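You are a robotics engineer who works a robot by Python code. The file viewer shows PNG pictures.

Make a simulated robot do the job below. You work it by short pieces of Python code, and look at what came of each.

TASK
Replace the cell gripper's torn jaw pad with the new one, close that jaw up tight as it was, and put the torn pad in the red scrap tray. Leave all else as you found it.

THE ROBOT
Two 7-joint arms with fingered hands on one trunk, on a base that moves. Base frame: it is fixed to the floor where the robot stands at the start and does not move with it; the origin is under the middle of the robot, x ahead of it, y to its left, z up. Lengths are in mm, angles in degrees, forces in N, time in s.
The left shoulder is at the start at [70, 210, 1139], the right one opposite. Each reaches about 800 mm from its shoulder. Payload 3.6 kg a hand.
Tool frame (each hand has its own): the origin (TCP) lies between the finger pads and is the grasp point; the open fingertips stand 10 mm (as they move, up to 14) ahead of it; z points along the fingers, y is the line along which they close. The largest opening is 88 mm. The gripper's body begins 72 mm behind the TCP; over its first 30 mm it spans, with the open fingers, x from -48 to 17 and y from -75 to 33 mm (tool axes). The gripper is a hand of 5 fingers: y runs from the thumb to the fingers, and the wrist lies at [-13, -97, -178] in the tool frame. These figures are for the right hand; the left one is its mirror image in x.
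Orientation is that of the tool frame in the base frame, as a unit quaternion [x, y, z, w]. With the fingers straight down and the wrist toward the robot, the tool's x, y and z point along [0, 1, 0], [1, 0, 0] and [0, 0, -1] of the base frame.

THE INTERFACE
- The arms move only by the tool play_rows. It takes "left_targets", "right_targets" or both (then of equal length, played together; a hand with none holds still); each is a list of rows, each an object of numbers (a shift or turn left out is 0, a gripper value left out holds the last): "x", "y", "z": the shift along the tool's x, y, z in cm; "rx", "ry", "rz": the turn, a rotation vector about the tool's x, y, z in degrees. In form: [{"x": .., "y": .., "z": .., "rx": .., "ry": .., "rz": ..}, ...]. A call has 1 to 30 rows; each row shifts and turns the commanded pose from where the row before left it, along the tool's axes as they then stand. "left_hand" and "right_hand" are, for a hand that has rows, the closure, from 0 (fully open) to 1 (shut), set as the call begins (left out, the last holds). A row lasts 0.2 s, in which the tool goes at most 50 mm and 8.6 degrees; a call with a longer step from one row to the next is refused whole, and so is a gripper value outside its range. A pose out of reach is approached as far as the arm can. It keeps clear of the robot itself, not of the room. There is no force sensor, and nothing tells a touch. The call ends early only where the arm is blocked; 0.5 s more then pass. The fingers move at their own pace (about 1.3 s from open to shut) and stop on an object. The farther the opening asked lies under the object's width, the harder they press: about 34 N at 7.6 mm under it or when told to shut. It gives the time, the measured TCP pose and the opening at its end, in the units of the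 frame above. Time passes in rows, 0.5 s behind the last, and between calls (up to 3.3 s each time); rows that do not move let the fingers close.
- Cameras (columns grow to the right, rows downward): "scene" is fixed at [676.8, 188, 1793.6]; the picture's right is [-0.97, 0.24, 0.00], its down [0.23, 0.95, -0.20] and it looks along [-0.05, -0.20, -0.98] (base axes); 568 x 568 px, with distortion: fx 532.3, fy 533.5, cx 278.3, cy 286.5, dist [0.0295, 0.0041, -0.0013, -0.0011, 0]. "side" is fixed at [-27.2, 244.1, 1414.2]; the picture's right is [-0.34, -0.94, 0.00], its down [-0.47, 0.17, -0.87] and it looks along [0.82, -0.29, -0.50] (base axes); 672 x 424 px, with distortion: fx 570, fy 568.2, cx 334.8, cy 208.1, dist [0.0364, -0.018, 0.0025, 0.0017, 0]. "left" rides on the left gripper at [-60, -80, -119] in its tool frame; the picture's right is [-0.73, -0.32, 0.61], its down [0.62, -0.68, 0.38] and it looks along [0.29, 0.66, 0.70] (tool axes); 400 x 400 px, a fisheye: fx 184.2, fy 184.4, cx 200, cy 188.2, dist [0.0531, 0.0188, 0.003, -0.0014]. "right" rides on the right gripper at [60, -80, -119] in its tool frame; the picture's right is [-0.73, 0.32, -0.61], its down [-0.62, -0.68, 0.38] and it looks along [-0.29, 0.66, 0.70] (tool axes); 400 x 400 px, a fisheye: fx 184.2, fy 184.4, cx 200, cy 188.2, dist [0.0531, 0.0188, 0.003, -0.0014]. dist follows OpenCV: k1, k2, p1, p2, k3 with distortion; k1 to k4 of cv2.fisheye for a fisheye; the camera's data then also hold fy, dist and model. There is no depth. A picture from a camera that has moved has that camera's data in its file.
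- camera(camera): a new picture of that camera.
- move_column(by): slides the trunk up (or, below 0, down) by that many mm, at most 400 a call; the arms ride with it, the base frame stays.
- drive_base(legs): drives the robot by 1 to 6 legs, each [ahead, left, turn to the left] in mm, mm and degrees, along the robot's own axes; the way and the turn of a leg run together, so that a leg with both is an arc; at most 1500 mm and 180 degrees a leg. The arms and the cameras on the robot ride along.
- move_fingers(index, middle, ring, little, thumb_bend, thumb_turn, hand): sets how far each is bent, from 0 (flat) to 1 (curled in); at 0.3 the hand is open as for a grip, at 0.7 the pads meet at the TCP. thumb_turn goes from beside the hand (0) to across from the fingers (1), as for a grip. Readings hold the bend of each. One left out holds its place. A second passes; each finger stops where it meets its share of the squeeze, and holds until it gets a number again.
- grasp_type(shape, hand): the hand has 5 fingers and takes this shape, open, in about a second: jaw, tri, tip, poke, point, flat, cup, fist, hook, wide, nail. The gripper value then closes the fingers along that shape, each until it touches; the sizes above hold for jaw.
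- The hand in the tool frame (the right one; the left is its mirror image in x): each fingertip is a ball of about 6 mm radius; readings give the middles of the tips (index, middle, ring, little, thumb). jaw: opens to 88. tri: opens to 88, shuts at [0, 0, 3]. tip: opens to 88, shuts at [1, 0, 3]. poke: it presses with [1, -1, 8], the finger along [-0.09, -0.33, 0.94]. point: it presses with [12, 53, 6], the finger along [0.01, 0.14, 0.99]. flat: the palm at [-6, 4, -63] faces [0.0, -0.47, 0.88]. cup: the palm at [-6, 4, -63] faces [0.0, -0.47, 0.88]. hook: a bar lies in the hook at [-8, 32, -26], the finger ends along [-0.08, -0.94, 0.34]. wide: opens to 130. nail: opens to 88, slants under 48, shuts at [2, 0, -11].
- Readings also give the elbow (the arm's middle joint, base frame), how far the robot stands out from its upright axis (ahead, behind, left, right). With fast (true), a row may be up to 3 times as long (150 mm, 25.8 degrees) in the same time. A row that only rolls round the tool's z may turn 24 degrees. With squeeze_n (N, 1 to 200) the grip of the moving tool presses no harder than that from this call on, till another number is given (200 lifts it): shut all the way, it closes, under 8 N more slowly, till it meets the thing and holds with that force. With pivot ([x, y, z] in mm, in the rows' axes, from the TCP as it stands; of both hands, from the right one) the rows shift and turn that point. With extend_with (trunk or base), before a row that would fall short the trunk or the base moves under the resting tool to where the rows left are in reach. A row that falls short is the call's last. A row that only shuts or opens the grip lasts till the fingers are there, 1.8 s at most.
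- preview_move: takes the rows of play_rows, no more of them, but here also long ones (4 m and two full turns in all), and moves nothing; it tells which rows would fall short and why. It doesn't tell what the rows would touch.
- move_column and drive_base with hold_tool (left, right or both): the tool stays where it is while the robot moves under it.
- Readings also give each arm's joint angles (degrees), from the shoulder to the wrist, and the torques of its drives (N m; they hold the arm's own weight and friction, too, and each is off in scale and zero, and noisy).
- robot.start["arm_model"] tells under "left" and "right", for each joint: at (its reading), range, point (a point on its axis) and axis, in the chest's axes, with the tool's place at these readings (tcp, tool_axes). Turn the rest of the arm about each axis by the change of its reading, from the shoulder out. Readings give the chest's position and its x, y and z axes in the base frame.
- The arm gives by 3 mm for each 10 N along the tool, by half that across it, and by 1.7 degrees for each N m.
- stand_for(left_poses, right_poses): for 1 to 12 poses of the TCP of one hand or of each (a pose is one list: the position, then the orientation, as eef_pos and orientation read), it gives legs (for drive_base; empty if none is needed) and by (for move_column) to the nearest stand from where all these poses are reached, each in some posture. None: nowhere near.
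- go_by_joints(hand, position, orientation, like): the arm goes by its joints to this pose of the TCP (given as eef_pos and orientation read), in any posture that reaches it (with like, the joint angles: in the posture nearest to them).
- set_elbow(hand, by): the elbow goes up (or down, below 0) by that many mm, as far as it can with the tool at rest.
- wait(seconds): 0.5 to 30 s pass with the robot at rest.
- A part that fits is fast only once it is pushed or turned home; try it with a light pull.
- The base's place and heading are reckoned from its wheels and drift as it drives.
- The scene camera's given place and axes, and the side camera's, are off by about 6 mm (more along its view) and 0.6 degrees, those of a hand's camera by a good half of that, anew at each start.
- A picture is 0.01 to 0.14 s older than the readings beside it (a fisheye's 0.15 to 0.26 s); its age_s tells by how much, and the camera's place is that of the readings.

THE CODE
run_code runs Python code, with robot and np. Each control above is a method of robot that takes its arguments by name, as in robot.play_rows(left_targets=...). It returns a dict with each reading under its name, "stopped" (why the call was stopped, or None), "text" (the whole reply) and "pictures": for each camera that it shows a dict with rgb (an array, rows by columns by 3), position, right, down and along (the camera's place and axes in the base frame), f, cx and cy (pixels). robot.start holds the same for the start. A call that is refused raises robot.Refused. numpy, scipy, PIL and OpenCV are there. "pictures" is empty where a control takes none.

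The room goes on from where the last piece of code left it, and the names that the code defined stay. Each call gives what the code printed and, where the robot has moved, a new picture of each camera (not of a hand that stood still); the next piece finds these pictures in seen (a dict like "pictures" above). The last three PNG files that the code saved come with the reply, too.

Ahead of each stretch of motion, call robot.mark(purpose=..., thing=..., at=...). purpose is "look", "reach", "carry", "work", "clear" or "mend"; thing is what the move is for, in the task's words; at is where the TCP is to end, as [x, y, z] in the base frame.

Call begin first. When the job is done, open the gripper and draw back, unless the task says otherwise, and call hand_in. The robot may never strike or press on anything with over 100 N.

Request:
begin()

```text
The code runs in /workdir/runs/start0.
clock: 0.0
left_eef_pos: [505.1, 261.3, 1044.4]
left_orientation: [0.707, 0.707, 0.001, 0.0]
left_grip_width: 87.8
left_shape: jaw
left_bend: [0.3, 0.3, 0.3, 0.3, 0.3, 0.97]
left_fingertips: [[-5.0, 48.5, 2.1], [9.4, 49.6, 3.1], [22.1, 49.6, 0.3], [36.1, 48.6, -16.2], [-0.2, -50.6, 1.2]]
left_joint angles: [-24.8, 130.2, 24.9, 119.6, 85.5, -44.4, 61.2]
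left_joint torques: [7.8, 7.7, 4.66, -3.44, -0.43, 0.3, -0.04]
left_elbow: [182.6, 436.4, 1319.2]
right_eef_pos: [514.9, -237.4, 1107.9]
right_orientation: [0.707, 0.707, -0.001, -0.001]
right_grip_width: 87.6
right_shape: jaw
right_bend: [0.3, 0.3, 0.3, 0.3, 0.3, 0.97]
right_fingertips: [[5.0, 49.6, 2.2], [-9.1, 49.9, 2.6], [-23.4, 49.4, 0.1], [-36.7, 47.6, -15.8], [0.3, -49.9, 1.6]]
right_joint angles: [114.5, 60.4, -91.6, 112.9, -100.7, 80.9, -126.6]
right_joint torques: [8.73, -3.08, 4.07, -1.35, -0.2, -0.2, 0.01]
right_elbow: [230.3, -461.9, 1214.1]
trunk travel left (down, up): [-675.0, 265.0]
robot x, y, heading: [1.5, 2.8, -0.2]
stands out: [581.0, 267.0, 515.0, 529.0]
chest position: [2.2, 1.2, 1139.3]
chest axes: [[1.0, 0.0, -0.0024], [0.0, 1.0, 0.0], [0.0024, 0.0, 1.0]]
at 0 s; pictures: scene, right, left, side
```

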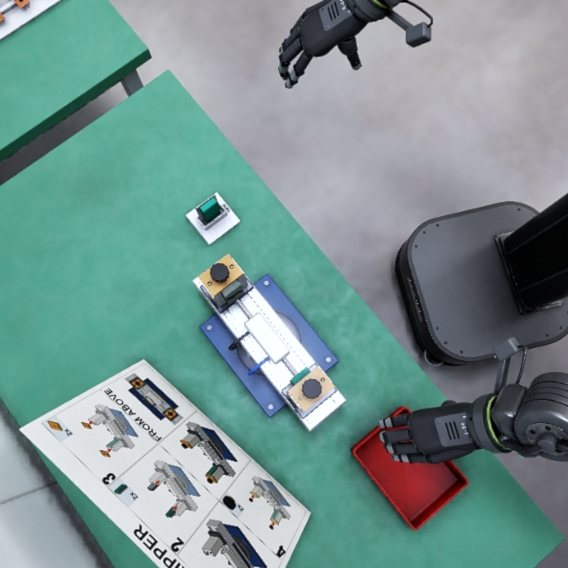

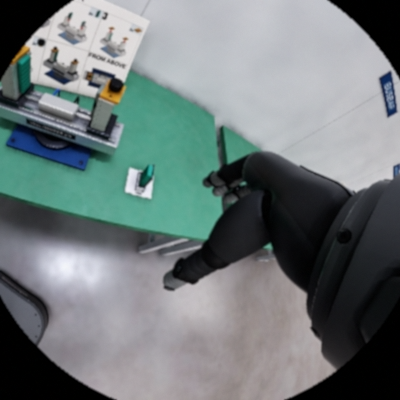

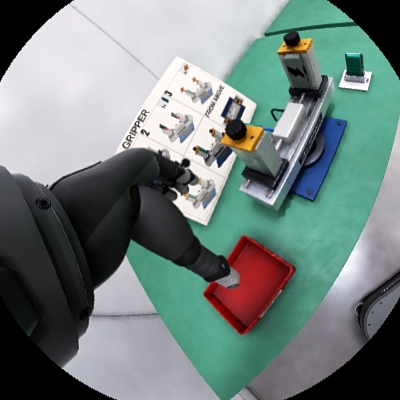

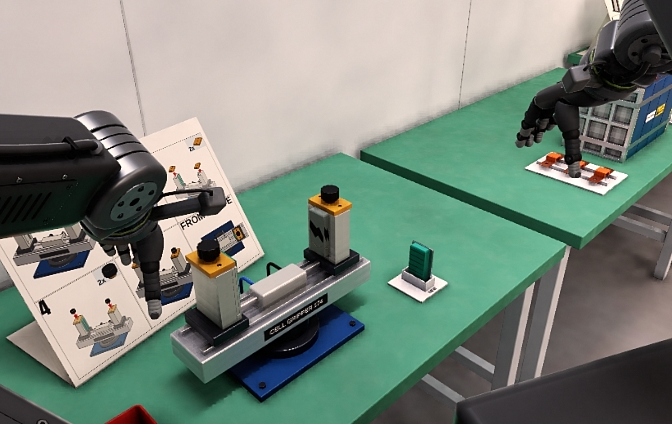

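```python
import numpy as np, cv2, os
from PIL import Image
print(robot.start.keys())
P=robot.start['pictures']
for k,v in P.items():
    print(k,{a:(b if a!='rgb' else b.shape) for a,b in v.items()})
def crop(p,box,s,name,rot=0):
    im=Image.fromarray(p['rgb'] if isinstance(p,dict) else p).crop(box)
    im=im.resize((im.width*s,im.height*s),Image.BICUBIC)
    if rot: im=im.rotate(rot,expand=True,resample=Image.BICUBIC)
    im.save(name)
crop(P['scene'],(10,350,330,568),4,'a.png',rot=180)
crop(P['scene'],(170,180,360,440),4,'b.png')
crop(P['side'],(160,170,460,410),4,'c.png')
print(robot.start['arm_model'])
```

```text
dict_keys(['stopped', 'text', 'clock', 'left_eef_pos', 'left_orientation', 'left_grip_width', 'left_shape', 'left_bend', 'left_fingertips', 'left_joint angles', 'left_joint torques', 'left_elbow', 'right_eef_pos', 'right_orientation', 'right_grip_width', 'right_shape', 'right_bend', 'right_fingertips', 'right_joint angles', 'right_joint torques', 'right_elbow', 'trunk travel left (down, up)', 'robot x, y, heading', 'stands out', 'chest position', 'chest axes', 'pictures', 'arm_model'])
scene {'position': array([ 676.8,  188. , 1793.6]), 'right': array([-0.9712,  0.2383,  0.    ]), 'down': array([ 0.2334,  0.951 , -0.2028]), 'along': array([-0.0483, -0.197 , -0.9792]), 'f': 532.3, 'cx': 278.3, 'cy': 286.5, 'fy': 533.5, 'dist': array([ 0.0295,  0.0041, -0.0013, -0.0011,  0.    ]), 'model': 'radial', 'age_s': 0.114, 'rgb': (568, 568, 3)}
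right {'position': array([ 437.5, -176.2, 1227.8]), 'right': array([ 0.3241, -0.7252,  0.6075]), 'down': array([-0.6811, -0.6245, -0.3822]), 'along': array([ 0.6565, -0.2899, -0.6963]), 'f': 184.2, 'cx': 200.0, 'cy': 188.2, 'fy': 184.4, 'dist': array([ 0.0531,  0.0188,  0.003 , -0.0014]), 'model': 'fisheye', 'age_s': 0.234, 'rgb': (400, 400, 3)}
left {'position': array([ 426.6,  200.7, 1164.5]), 'right': array([-0.3241, -0.7253, -0.6073]), 'down': array([-0.6812,  0.6244, -0.3822]), 'along': array([ 0.6564,  0.2899, -0.6964]), 'f': 184.2, 'cx': 200.0, 'cy': 188.2, 'fy': 184.4, 'dist': array([ 0.0531,  0.0188,  0.003 , -0.0014]), 'model': 'fisheye', 'age_s': 0.196, 'rgb': (400, 400, 3)}
side {'position': array([ -27.2,  244.1, 1414.2]), 'right': array([-0.3357, -0.942 ,  0.    ]), 'down': array([-0.4699,  0.1675, -0.8667]), 'along': array([ 0.8164, -0.2909, -0.4988]), 'f': 570.0, 'cx': 334.8, 'cy': 208.1, 'fy': 568.2, 'dist': array([ 0.0364, -0.018 ,  0.0025,  0.0017,  0.    ]), 'model': 'radial', 'age_s': 0.136, 'rgb': (424, 672, 3)}
{'left': {'at': [-24.77, 130.22, 24.9, 119.56, 85.45, -44.45, 61.22], 'range': [[-66.0, 170.0], [-23.0, 147.0], [-147.0, 147.0], [2.0, 144.0], [-164.0, 164.0], [-81.0, 81.0], [-172.0, 172.0]], 'point': [[67.2, 142.4, 0.3], [67.2, 210.3, 0.3], [92.0, 280.6, 54.3], [177.7, 436.6, 177.9], [263.6, 394.9, 157.5], [402.4, 273.5, 85.4], [435.7, 273.5, 41.6]], 'axis': [[0.0, -1.0, 0.0], [0.909, 0.0, -0.4168], [-0.2692, -0.7636, -0.5869], [0.094, 0.5857, -0.8051], [-0.701, 0.6132, 0.3642], [-0.6973, -0.482, -0.5306], [-0.6053, -0.0005, 0.796]], 'slides': [False, False, False, False, False, False, False], 'tcp': [500.1, 261.0, -92.0], 'tool_axes': [[-0.0008, 1.0, 0.0001], [1.0, 0.0008, 0.0044], [0.0044, 0.0001, -1.0]]}, 'right': {'at': [114.47, 60.44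, -91.59, 112.89, -100.71, 80.91, -126.62], 'range': [[-66.0, 170.0], [-23.0, 147.0], [-147.0, 147.0], [2.0, 144.0], [-164.0, 164.0], [-81.0, 81.0], [-172.0, 172.0]], 'point': [[67.2, -142.3, 0.3], [67.2, -210.3, 0.3], [108.5, -290.3, 19.2], [228.2, -462.7, 73.2], [301.9, -406.6, 104.0], [413.7, -249.7, 149.6], [446.9, -249.7, 105.8]], 'axis': [[0.0, -1.0, 0.0], [0.4165, 0.0, -0.9091], [0.4485, -0.8698, 0.2055], [-0.3944, 0.0137, 0.9188], [0.5645, 0.7926, 0.2304], [-0.6392, 0.5964, -0.4855], [0.6049, 0.0, -0.7963]], 'slides': [False, False, False, False, False, False, False], 'tcp': [511.2, -237.1, -27.9], 'tool_axes': [[-0.0001, 1.0, -0.0001], [1.0, 0.0001, 0.0039], [0.0039, -0.0001, -1.0]]}}
at 0 s; pictures: a.png, b.png, c.png
```

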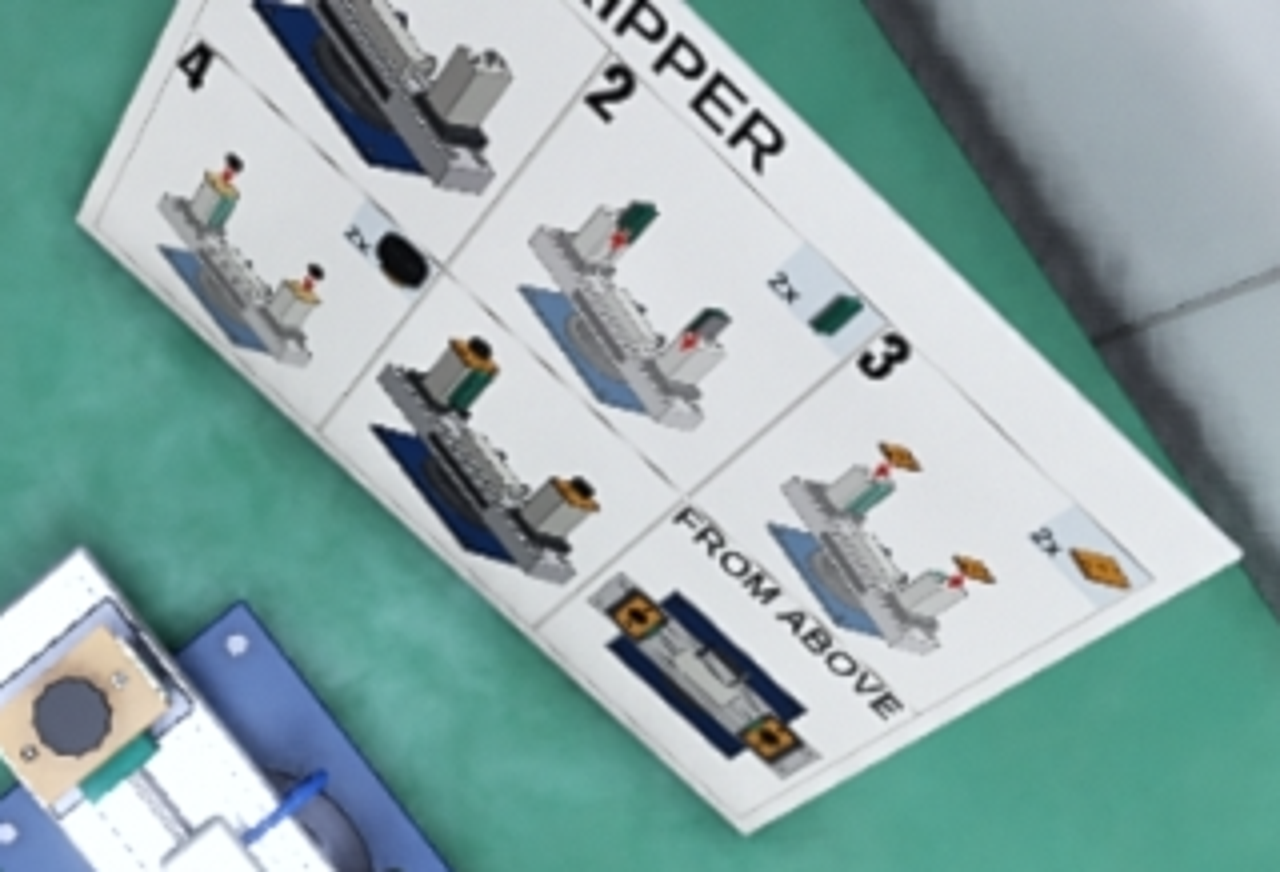

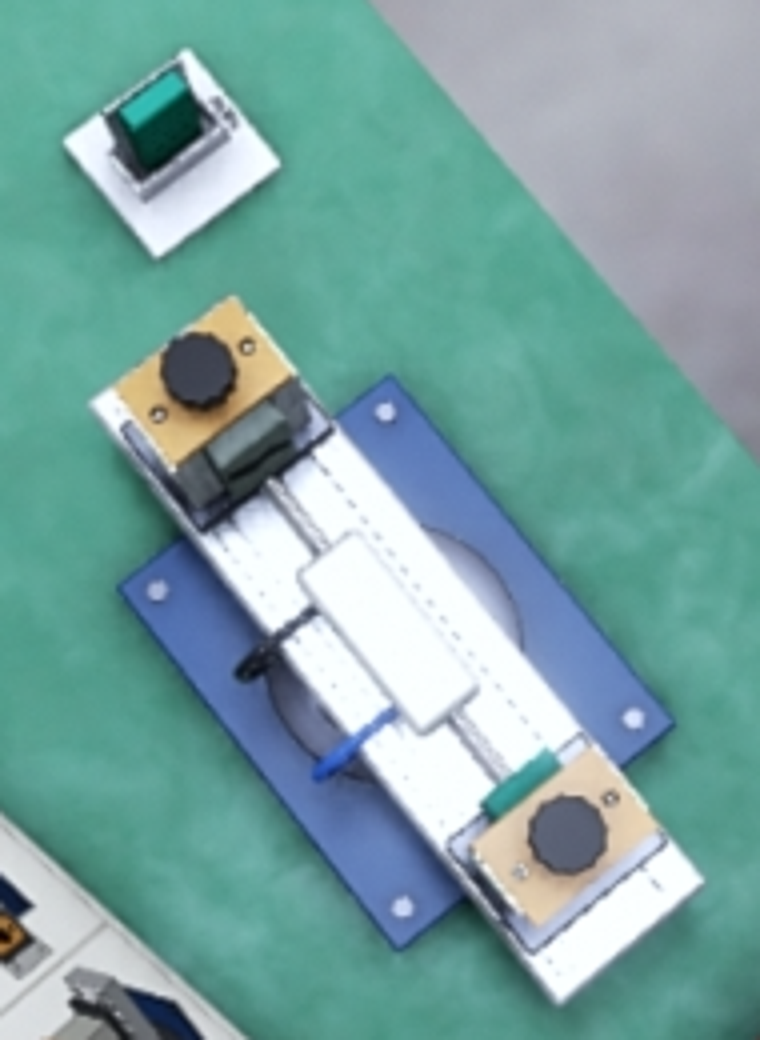

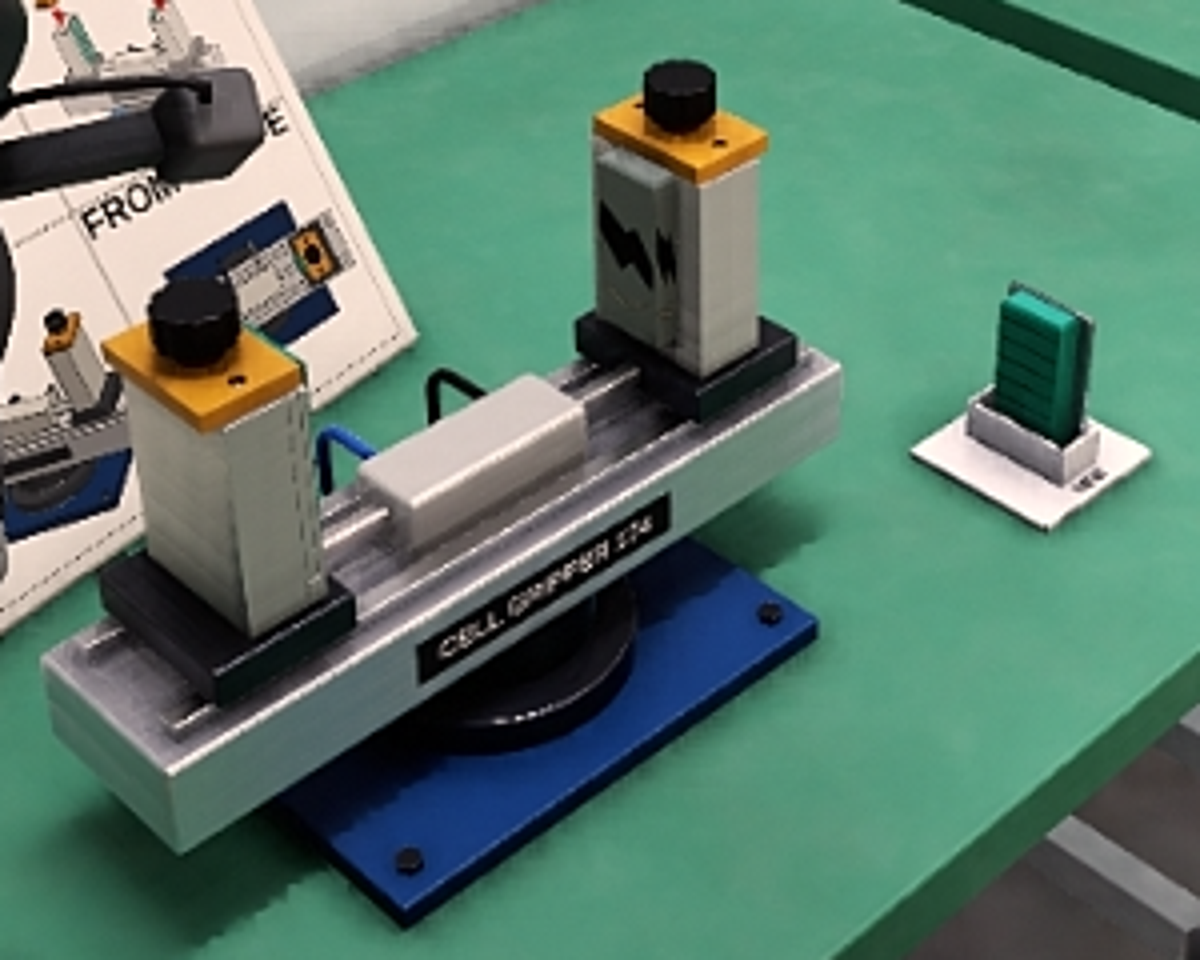

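```python
def grab(cam,n=6):
    ps=[robot.camera(camera=cam)['pictures'][cam] for i in range(n)]
    p=dict(ps[-1]); p['rgb']=np.clip(np.mean([q['rgb'].astype(float) for q in ps],0)+.5,0,255).astype(np.uint8)
    return p
S0={c:grab(c,6) for c in ['scene','side','left','right']}
def zoom(p,box,s,name,grid=10,gamma=1.0):
    from PIL import ImageDraw
    a=p['rgb'] if isinstance(p,dict) else p
    a=(255*(a/255.)**gamma).astype(np.uint8)
    im=Image.fromarray(a).crop(box)
    im=im.resize((im.width*s,im.height*s),Image.LANCZOS)
    d=ImageDraw.Draw(im)
    if grid:
        for x in range((box[0]//grid+1)*grid,box[2],grid):
            X=(x-box[0]+.5)*s; d.line([(X,0),(X,8)],fill=(255,255,0)); d.text((X+2,8),str(x),fill=(255,255,0))
        for y in range((box[1]//grid+1)*grid,box[3],grid):
            Y=(y-box[1]+.5)*s; d.line([(0,Y),(8,Y)],fill=(255,255,0)); d.text((10,Y-5),str(y),fill=(255,255,0))
    if name: im.save(name)
    return im
zoom(S0['scene'],(180,185,270,320),9,'a.png',gamma=.8)
zoom(S0['side'],(295,175,455,310),8,'b.png',gamma=.8)
zoom(S0['left'],(210,20,390,220),6,'c.png',gamma=.8)
```

```text
at 0 s; pictures: a.png, b.png, c.png
```

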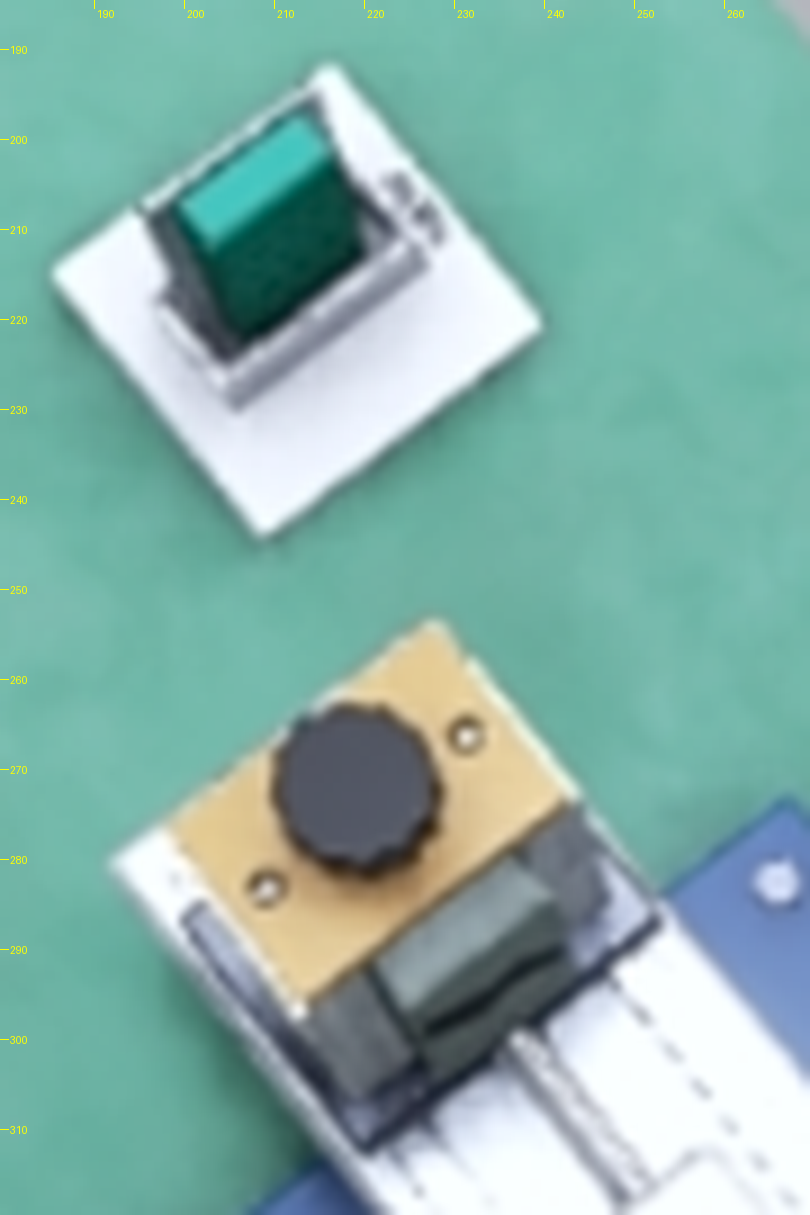

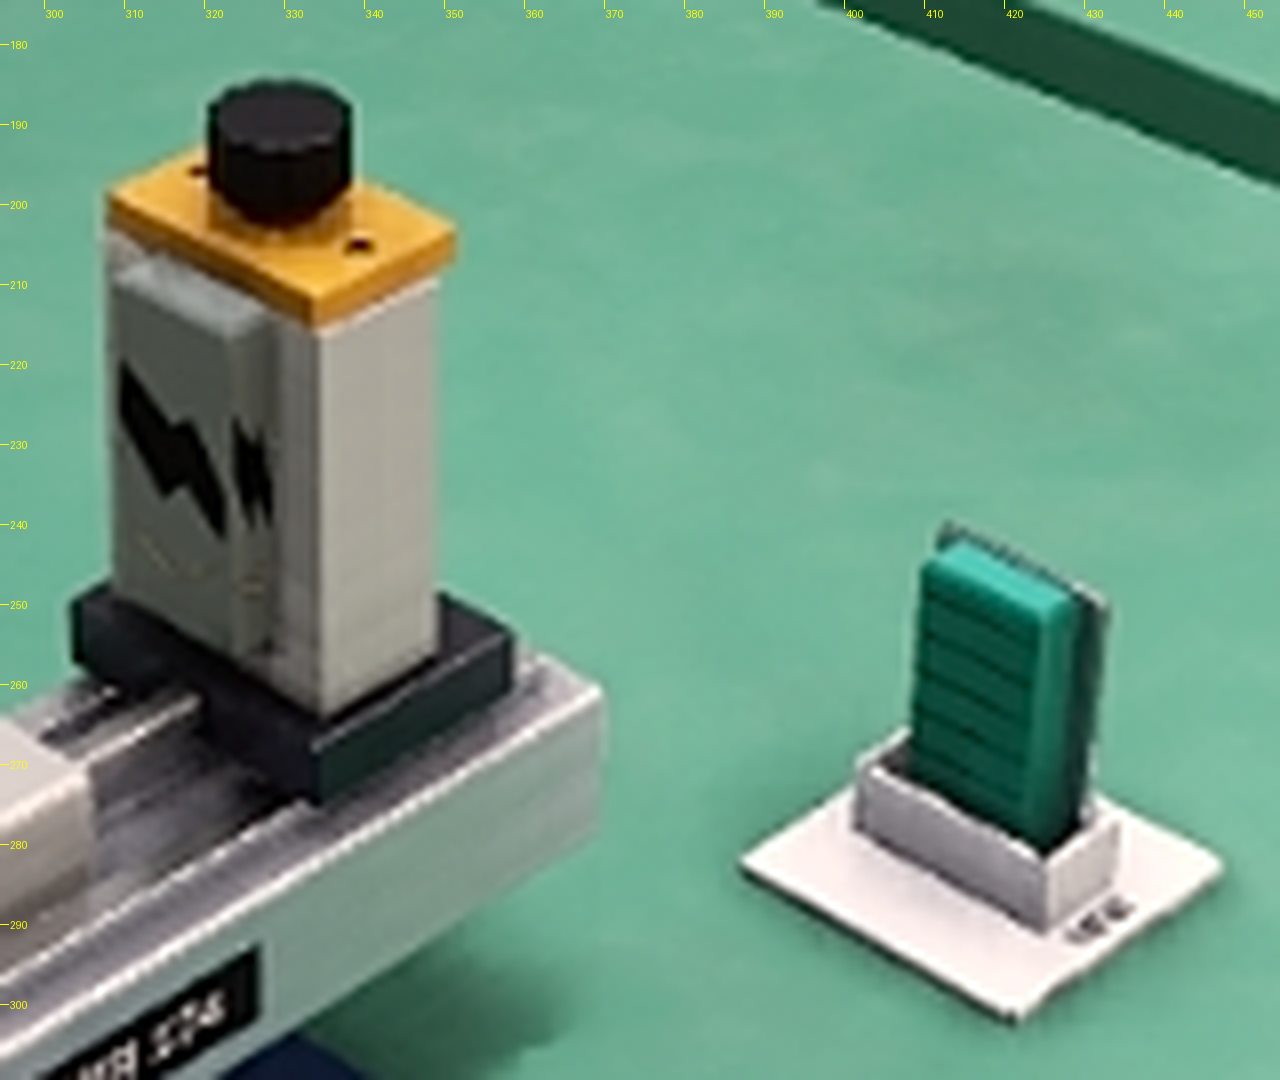

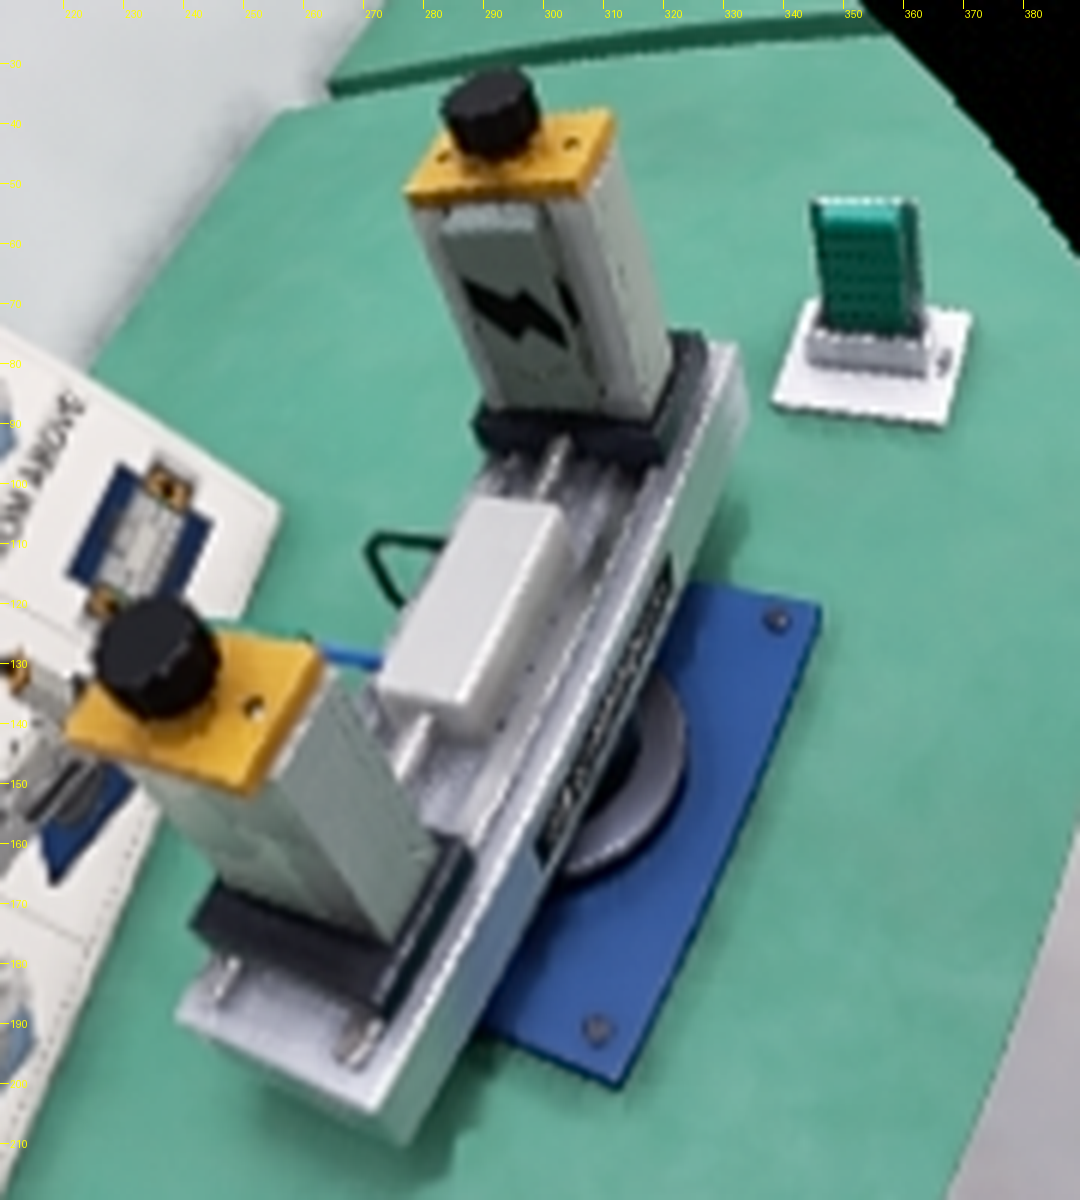

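```python
zoom(S0['right'],(0,40,180,210),7,'a.png',gamma=.8)
zoom(S0['side'],(160,230,380,410),6,'b.png',gamma=.8)
zoom(S0['scene'],(190,260,360,440),7,'c.png',gamma=1.2)
```

```text
at 0 s; pictures: a.png, b.png, c.png
```

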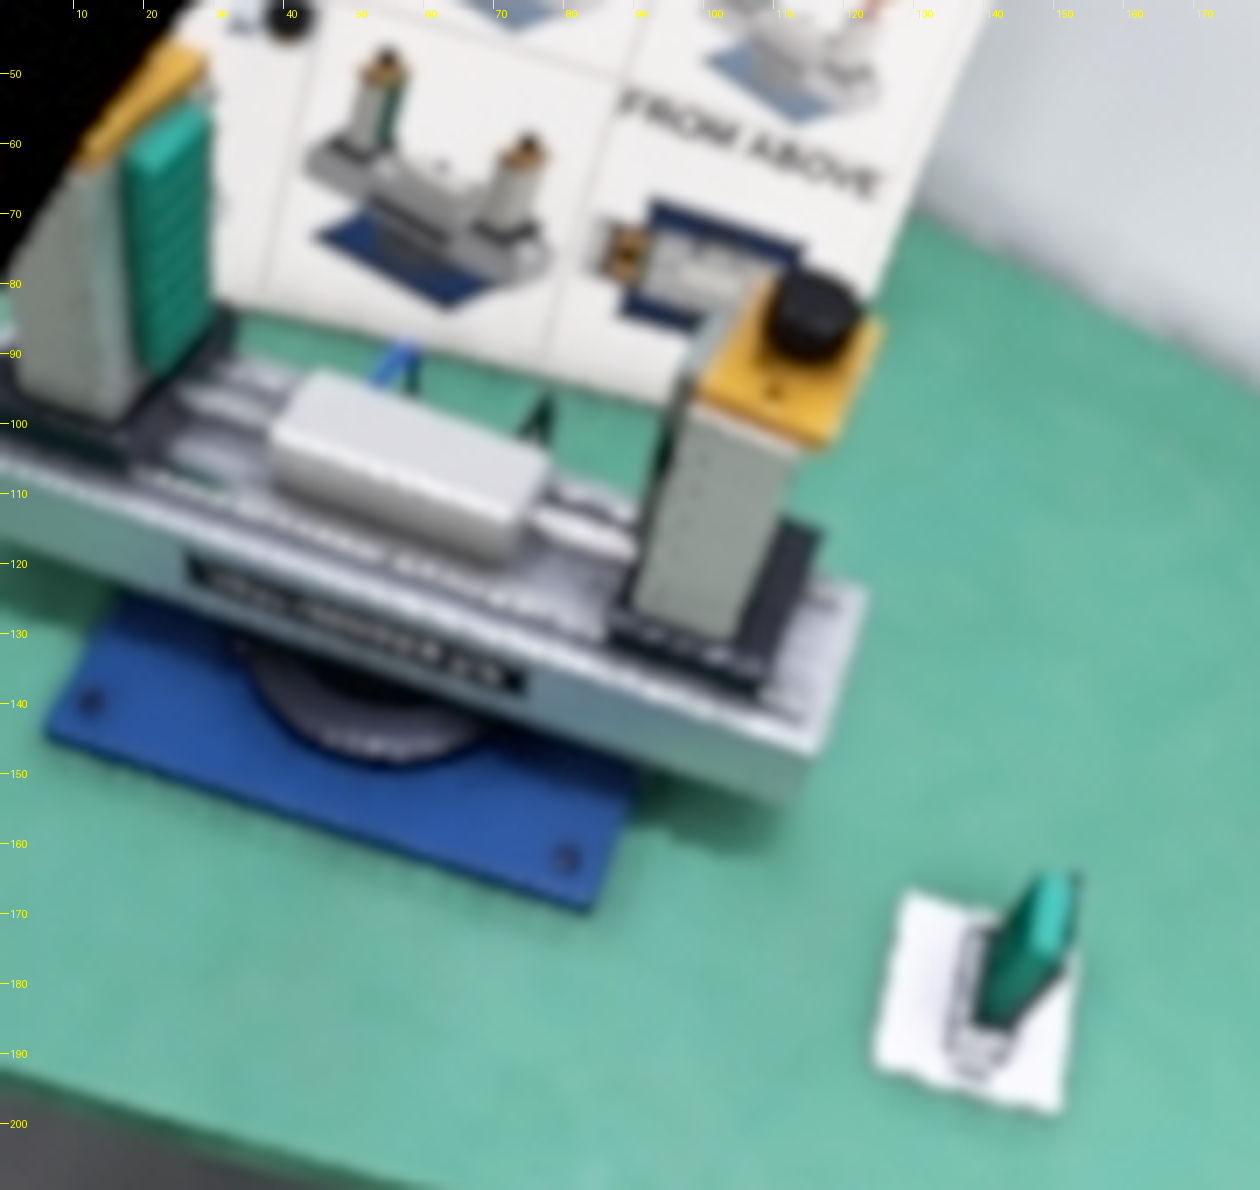

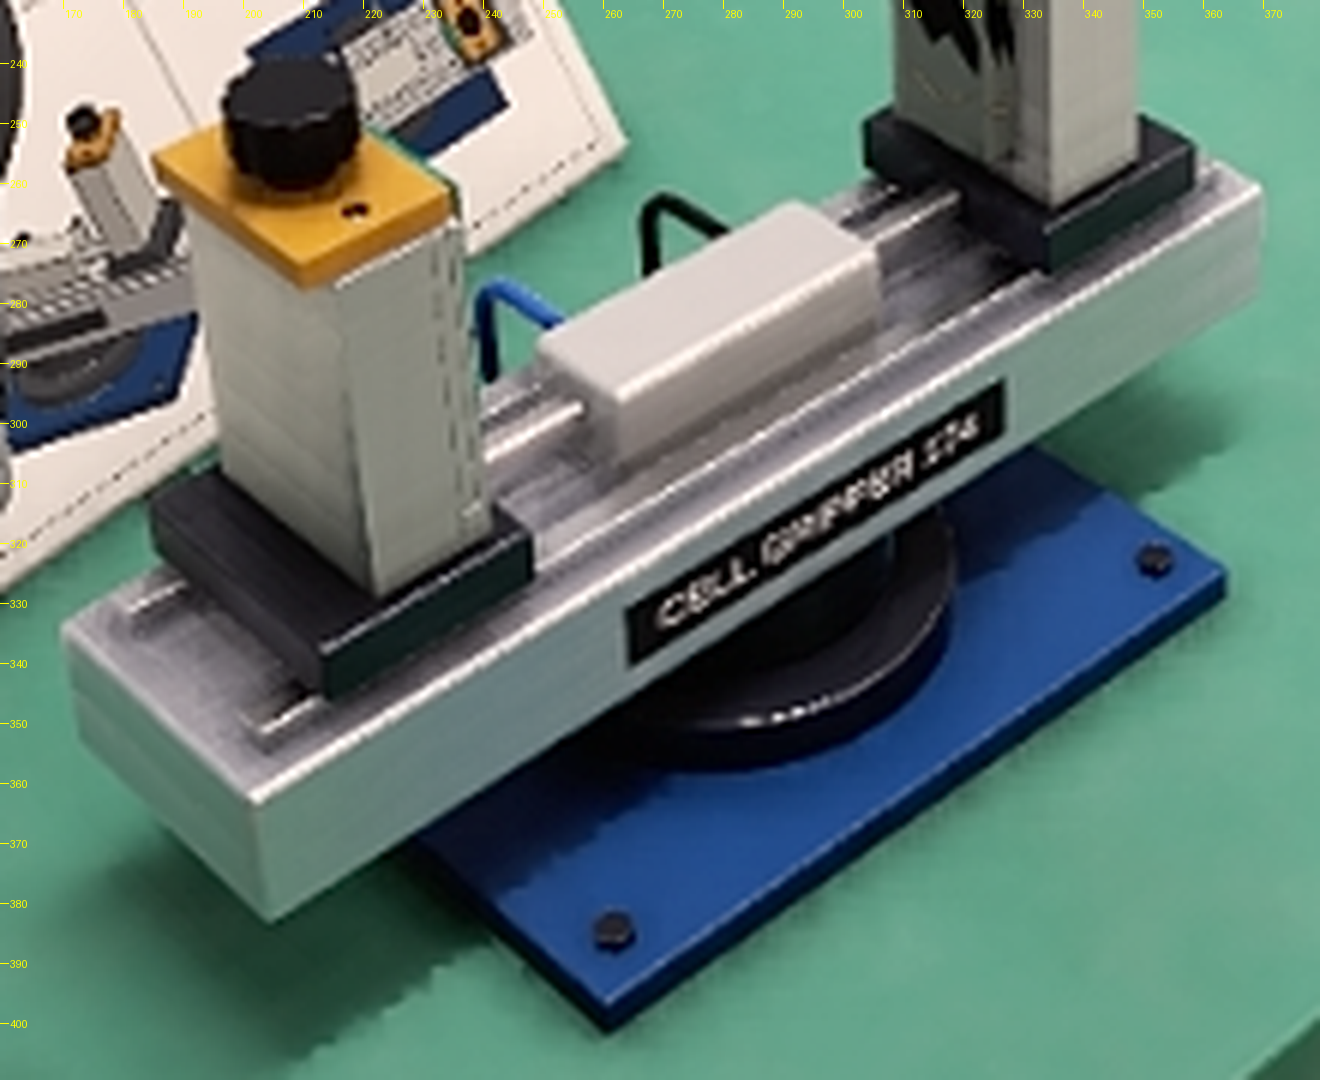

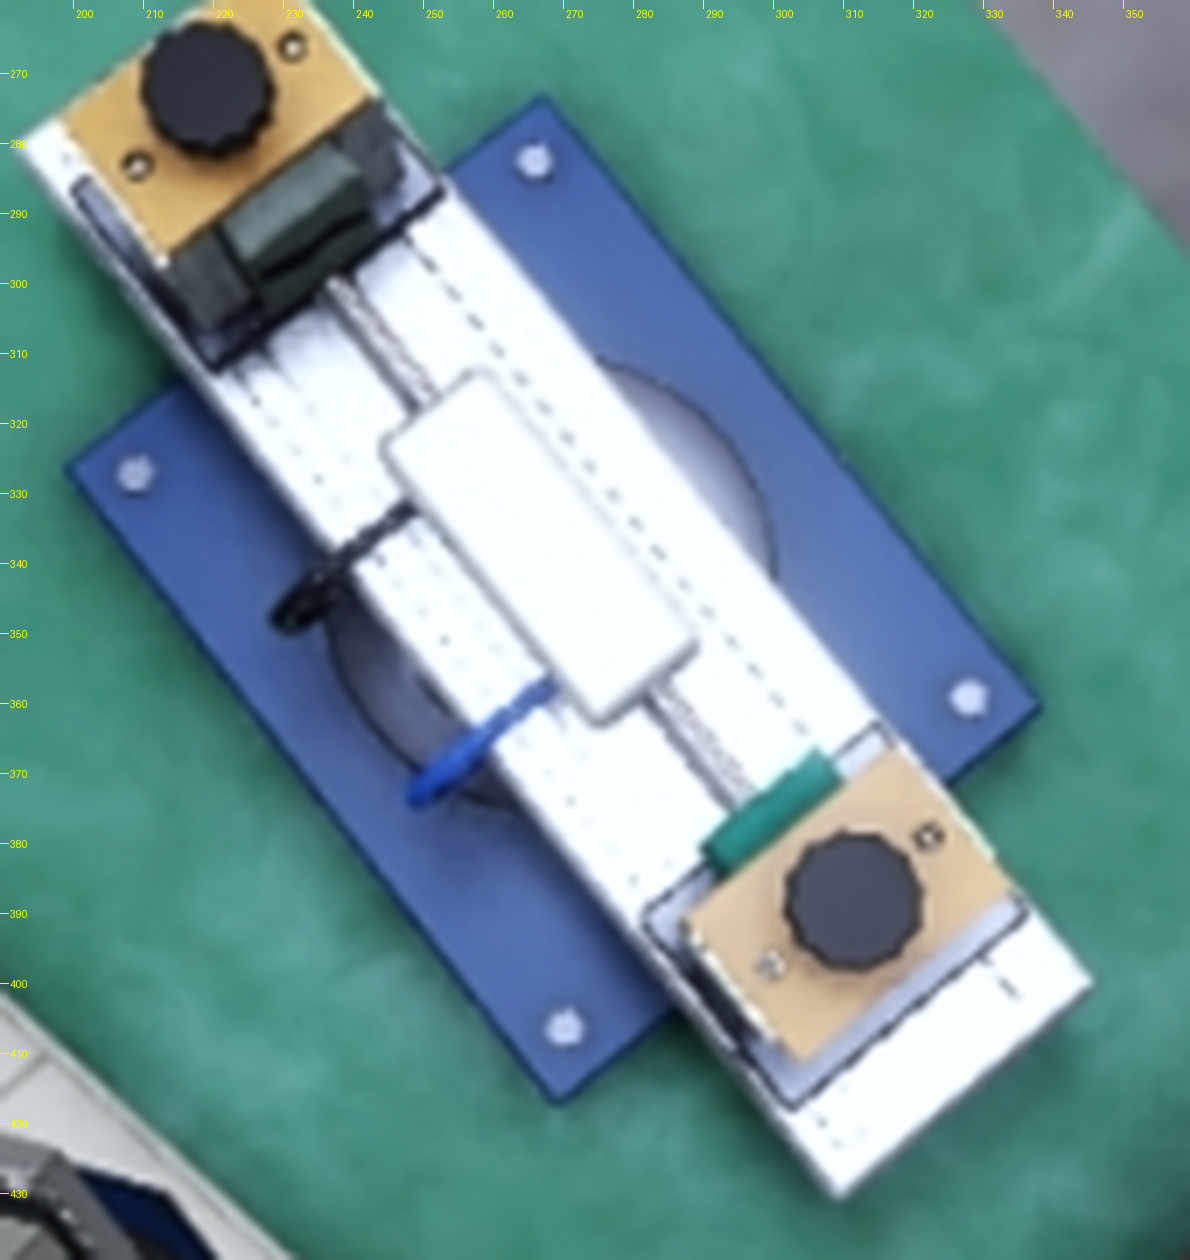

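```python
from scipy.spatial.transform import Rotation as Rot
from scipy.optimize import least_squares
np.set_printoptions(precision=2,suppress=True,linewidth=160)
def camR(p):
    R=np.array([p['right'],p['down'],p['along']],float)
    U,_,V=np.linalg.svd(R); return U@V
def proj(p,X,d=None):
    X=np.atleast_2d(np.array(X,float)); R=camR(p); t=np.array(p['position'],float)
    Xc=(X-t)@R.T
    if d is not None:
        Xc=(Xc-d[:3])@Rot.from_rotvec(np.radians(d[3:6])).as_matrix()
    k=p['dist']
    if p['model']=='fisheye':
        r=np.hypot(Xc[:,0],Xc[:,1]); th=np.arctan2(r,Xc[:,2])
        td=th*(1+k[0]*th**2+k[1]*th**4+k[2]*th**6+k[3]*th**8)
        x=Xc[:,0]/r*td; y=Xc[:,1]/r*td
    else:
        a=Xc[:,0]/Xc[:,2]; b=Xc[:,1]/Xc[:,2]; r2=a*a+b*b
        f=1+k[0]*r2+k[1]*r2**2+k[4]*r2**3
        x=a*f+2*k[2]*a*b+k[3]*(r2+2*a*a); y=b*f+k[2]*(r2+2*b*b)+2*k[3]*a*b
    return np.c_[p['f']*x+p['cx'],p['fy']*y+p['cy']]
def atz(p,uv,z,d=None):
    o=np.array(p['position'])+np.array(p['along'])*(z-p['position'][2])/p['along'][2]
    r=least_squares(lambda q:proj(p,[q[0],q[1],z],d)[0]-np.array(uv),o[:2]); return np.r_[r.x,z]
def Z(box,s): return lambda X,Y:(box[0]+X/s-.5,box[1]+Y/s-.5)
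sa=Z((180,185),9); sb=Z((295,175),8); lc=Z((210,20),6); ra=Z((0,40),7); sb2=Z((160,230),6); sc=Z((190,260),7)
obs={
'knobR':{'scene':sa(356,787),'side':sb(280,112),'left':lc(489,96),'right':ra(816,300)},
'holeRn':{'scene':sa(466,735),'side':sb(359,246),'left':lc(571,144),'right':ra(774,391)},
'holeRf':{'scene':sa(266,888),'side':sb(199,172),'left':lc(443,158)},
'capR_bn':{'scene':sa(436,618),'side':sb(457,228),'left':lc(612,110),'right':ra(832,438)},
'capR_fn':{'scene':sa(572,796),'side':sb(315,296),'left':lc(582,180),'right':ra(698,388)},
'capR_ff':{'scene':sa(298,1004),'side':sb(106,195),'left':lc(404,188)},
'capR_bf':{'scene':sa(163,828),'right':ra(884,322)},
'hold_bn':{'scene':sa(330,60),'side':sb(1226,865),'left':lc(973,313),'right':ra(1060,1112)},
'hold_fn':{'scene':sa(545,323),'side':sb(1015,1015),'left':lc(945,424),'right':ra(873,1063)},
'hold_ff':{'scene':sa(263,542),'side':sb(738,863),'left':lc(773,402),'right':ra(906,888)},
'knobL':{'scene':sc(853,901),'side':sb2(290,92),'left':lc(152,642)},
'holeLn':{'scene':sc(929,836),'side':sb2(355,210),'left':lc(254,708)},
'capL_bn':{'scene':sc(1015,895),'side':sb2(303,265),'left':lc(245,782)},
'capL_bf':{'scene':sc(803,1064),'side':sb2(153,153),'left':lc(66,733)},
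'boltRn':{'scene':sc(535,160),'side':sb2(1155,556),'left':lc(777,618),'right':ra(567,857)},
'boltLn':{'scene':sc(969,697),'side':sb2(614,927),'left':lc(597,1027),'right':ra(91,701)},
'blueRn':{'scene':sc(544,95),'side':sb2(1226,570),'left':lc(820,604),'right':ra(592,908)},
'blueLn':{'scene':sc(1043,707),'side':sb2(608,1005),'left':lc(618,1083),'right':ra(45,733)},
'railLn':{'scene':sc(1094,981),'side':sb2(255,800),'left':lc(375,1108)},
'railLf':{'scene':sc(838,1199),'side':sb2(62,628),'left':lc(177,1015)},
'railRn':{'side':sb2(1262,187),'left':lc(737,345),'right':ra(820,750)},
'newpad':{'scene':sa(258,182),'side':sb(998,578),'left':lc(860,214),'right':ra(1050,912)},
}
cams=['scene','side','left','right']; names=list(obs)
sig={'scene':[4,4,7,.45,.45,.45],'side':[4,4,7,.45,.45,.45],'left':[2,2,3,.25,.25,.25],'right':[2,2,3,.25,.25,.25]}
def res(x):
    D=x[:24].reshape(4,6); X=x[24:].reshape(-1,3); r=[]
    for i,n in enumerate(names):
        for c,uv in obs[n].items(): r+=list((proj(S0[c],X[i],D[cams.index(c)])[0]-uv)/.4)
    for j,c in enumerate(cams): r+=list(D[j]/sig[c])
    return np.array(r)
x0=np.r_[np.zeros(24),np.tile([700,0,900],len(names))]
r=least_squares(res,x0,loss='soft_l1')
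D0={c:r.x[6*j:6*j+6] for j,c in enumerate(cams)}; PT={n:r.x[24+3*i:27+3*i] for i,n in enumerate(names)}
print(D0)
for n in names: print(n,PT[n],{c:np.round(proj(S0[c],PT[n],D0[c])[0]-uv,1).tolist() for c,uv in obs[n].items()})
```

```text
{'scene': array([-0.87,  1.03,  3.62,  0.03, -0.48,  0.14]), 'side': array([1.96, 0.79, 9.13, 0.44, 0.  , 0.21]), 'left': array([-0.58,  1.1 ,  0.33, -0.16,  0.05, -0.21]), 'right': array([ 1.14,  0.1 , -0.92, -0.17, -0.13,  0.47])}
knobR [727.58 -18.14 995.4 ] {'scene': [0.1, -0.2], 'side': [-0.1, 0.8], 'left': [-0.3, -0.1], 'right': [0.1, -0.1]}
holeRn [708.19 -27.36 975.32] {'scene': [0.1, 0.1], 'side': [-0.2, -0.2], 'left': [0.0, -0.1], 'right': [0.1, 0.4]}
holeRf [748.43  -8.37 974.9 ] {'scene': [-0.0, 0.6], 'side': [0.1, -0.1], 'left': [0.4, -0.1]}
capR_bn [709.19 -48.75 974.89] {'scene': [-0.2, 0.5], 'side': [0.1, -0.2], 'left': [0.3, -0.1], 'right': [-0.2, 0.1]}
capR_fn [692.43 -13.01 974.21] {'scene': [0.2, -0.3], 'side': [0.1, 0.5], 'left': [-0.6, 0.0], 'right': [0.2, -0.2]}
capR_ff [747.15  11.95 974.75] {'scene': [0.0, -0.1], 'side': [-0.1, -0.5], 'left': [0.2, 0.7]}
capR_bf [763.13 -23.58 976.71] {'scene': [-0.0, -0.0], 'right': [-0.0, -0.0]}
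hold_bn [ 711.2  -242.12  768.58] {'scene': [-0.1, 0.1], 'side': [0.1, -0.2], 'left': [-0.1, 0.0], 'right': [-0.2, 0.2]}
hold_fn [ 677.65 -170.15  768.9 ] {'scene': [0.1, -0.1], 'side': [-0.1, 0.1], 'left': [-0.0, -0.1], 'right': [0.2, -0.1]}
hold_ff [ 749.5  -135.87  769.11] {'scene': [0.2, -0.2], 'side': [-0.2, -0.2], 'left': [-0.3, 0.2], 'right': [0.1, 0.5]}
knobL [634.14 185.18 993.87] {'scene': [0.0, -0.1], 'side': [0.2, 0.4], 'left': [-0.7, -0.1]}
holeLn [613.88 176.42 973.98] {'scene': [0.0, 0.4], 'side': [0.1, -0.1], 'left': [0.2, -0.1]}
capL_bn [598.62 190.53 973.11] {'scene': [-0.1, -1.2], 'side': [-0.2, -0.1], 'left': [-0.1, 0.3]}
capL_bf [652.02 215.53 974.01] {'scene': [-0.0, -0.0], 'side': [-0.1, -0.1], 'left': [0.1, 0.1]}
boltRn [657.4  -31.37 778.7 ] {'scene': [0.1, 0.2], 'side': [0.0, 0.0], 'left': [0.0, -0.2], 'right': [0.1, 0.1]}
boltLn [578.43 139.83 777.39] {'scene': [0.0, -0.0], 'side': [-0.0, -0.1], 'left': [-0.0, 0.1], 'right': [0.1, 0.1]}
blueRn [650.77 -50.17 773.8 ] {'scene': [-0.1, 0.1], 'side': [0.2, -0.1], 'left': [0.1, 0.3], 'right': [-0.0, -0.2]}
blueLn [559.56 146.15 772.15] {'scene': [-0.3, -0.4], 'side': [-0.1, 0.3], 'left': [-0.0, -0.2], 'right': [-0.5, -0.3]}
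railLn [573.7  217.89 849.87] {'scene': [-0.0, 0.2], 'side': [0.2, -0.1], 'left': [0.0, 0.1]}
railLf [647.77 253.13 848.79] {'scene': [0.0, 0.3], 'side': [0.0, -0.1], 'left': [0.4, -0.0]}
railRn [716.03 -86.06 851.02] {'side': [0.1, -0.0], 'left': [-0.2, -0.1], 'right': [-0.1, 0.1]}
newpad [ 728.8  -186.3   848.54] {'scene': [-0.1, -0.1], 'side': [-0.1, 0.3], 'left': [0.1, -0.2], 'right': [-0.0, -0.2]}
at 0 s; pictures: none, as the robot has not moved
```

```python
ang=np.degrees(np.arctan2(*(PT['knobL']-PT['knobR'])[[1,0]]))-90; print(ang)
for n,uv,z in [('edge1',(170,70),765),('edge2',(565,539),765),('tray1',(351,450),800),('tray2',(415,530),800),('tray3',(468,484),800),('tray4',(403,406),800),('board_bl',(311,513),766),('board_br',(143,360),766),('basefront',(397,265),200)]:
    print(n,atz(S0['scene'],uv,z,D0['scene']))
src=np.float32([[311,513],[143,360],[20,429],[225,640]])
im=S0['scene']['rgb']
big=cv2.resize(im,None,fx=1,fy=1)
M=cv2.getPerspectiveTransform(np.float32([[311,513],[143,360],[20,429],[232,668]]),np.float32([[0,1000],[1400,1000],[1400,0],[0,0]]))
Image.fromarray(cv2.warpPerspective(im,M,(1400,1000),flags=cv2.INTER_LANCZOS4)).save('a.png')
zoom(S0['left'],(115,50,265,230),7,'b.png')
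zoom(S0['side'],(0,110,270,400),4,'c.png')
```

```text
24.682116131209952
edge1 [ 747.13 -533.22  765.  ]
edge2 [253.48 541.49 765.  ]
tray1 [582.2  305.59 800.  ]
tray2 [510.55 457.99 800.  ]
tray3 [399.02 408.24 800.  ]
tray4 [470.74 254.53 800.  ]
board_bl [677.58 396.64 766.  ]
board_br [920.41  56.17 766.  ]
basefront [ 242.86 -113.39  200.  ]
at 0 s; pictures: a.png, b.png, c.png
```

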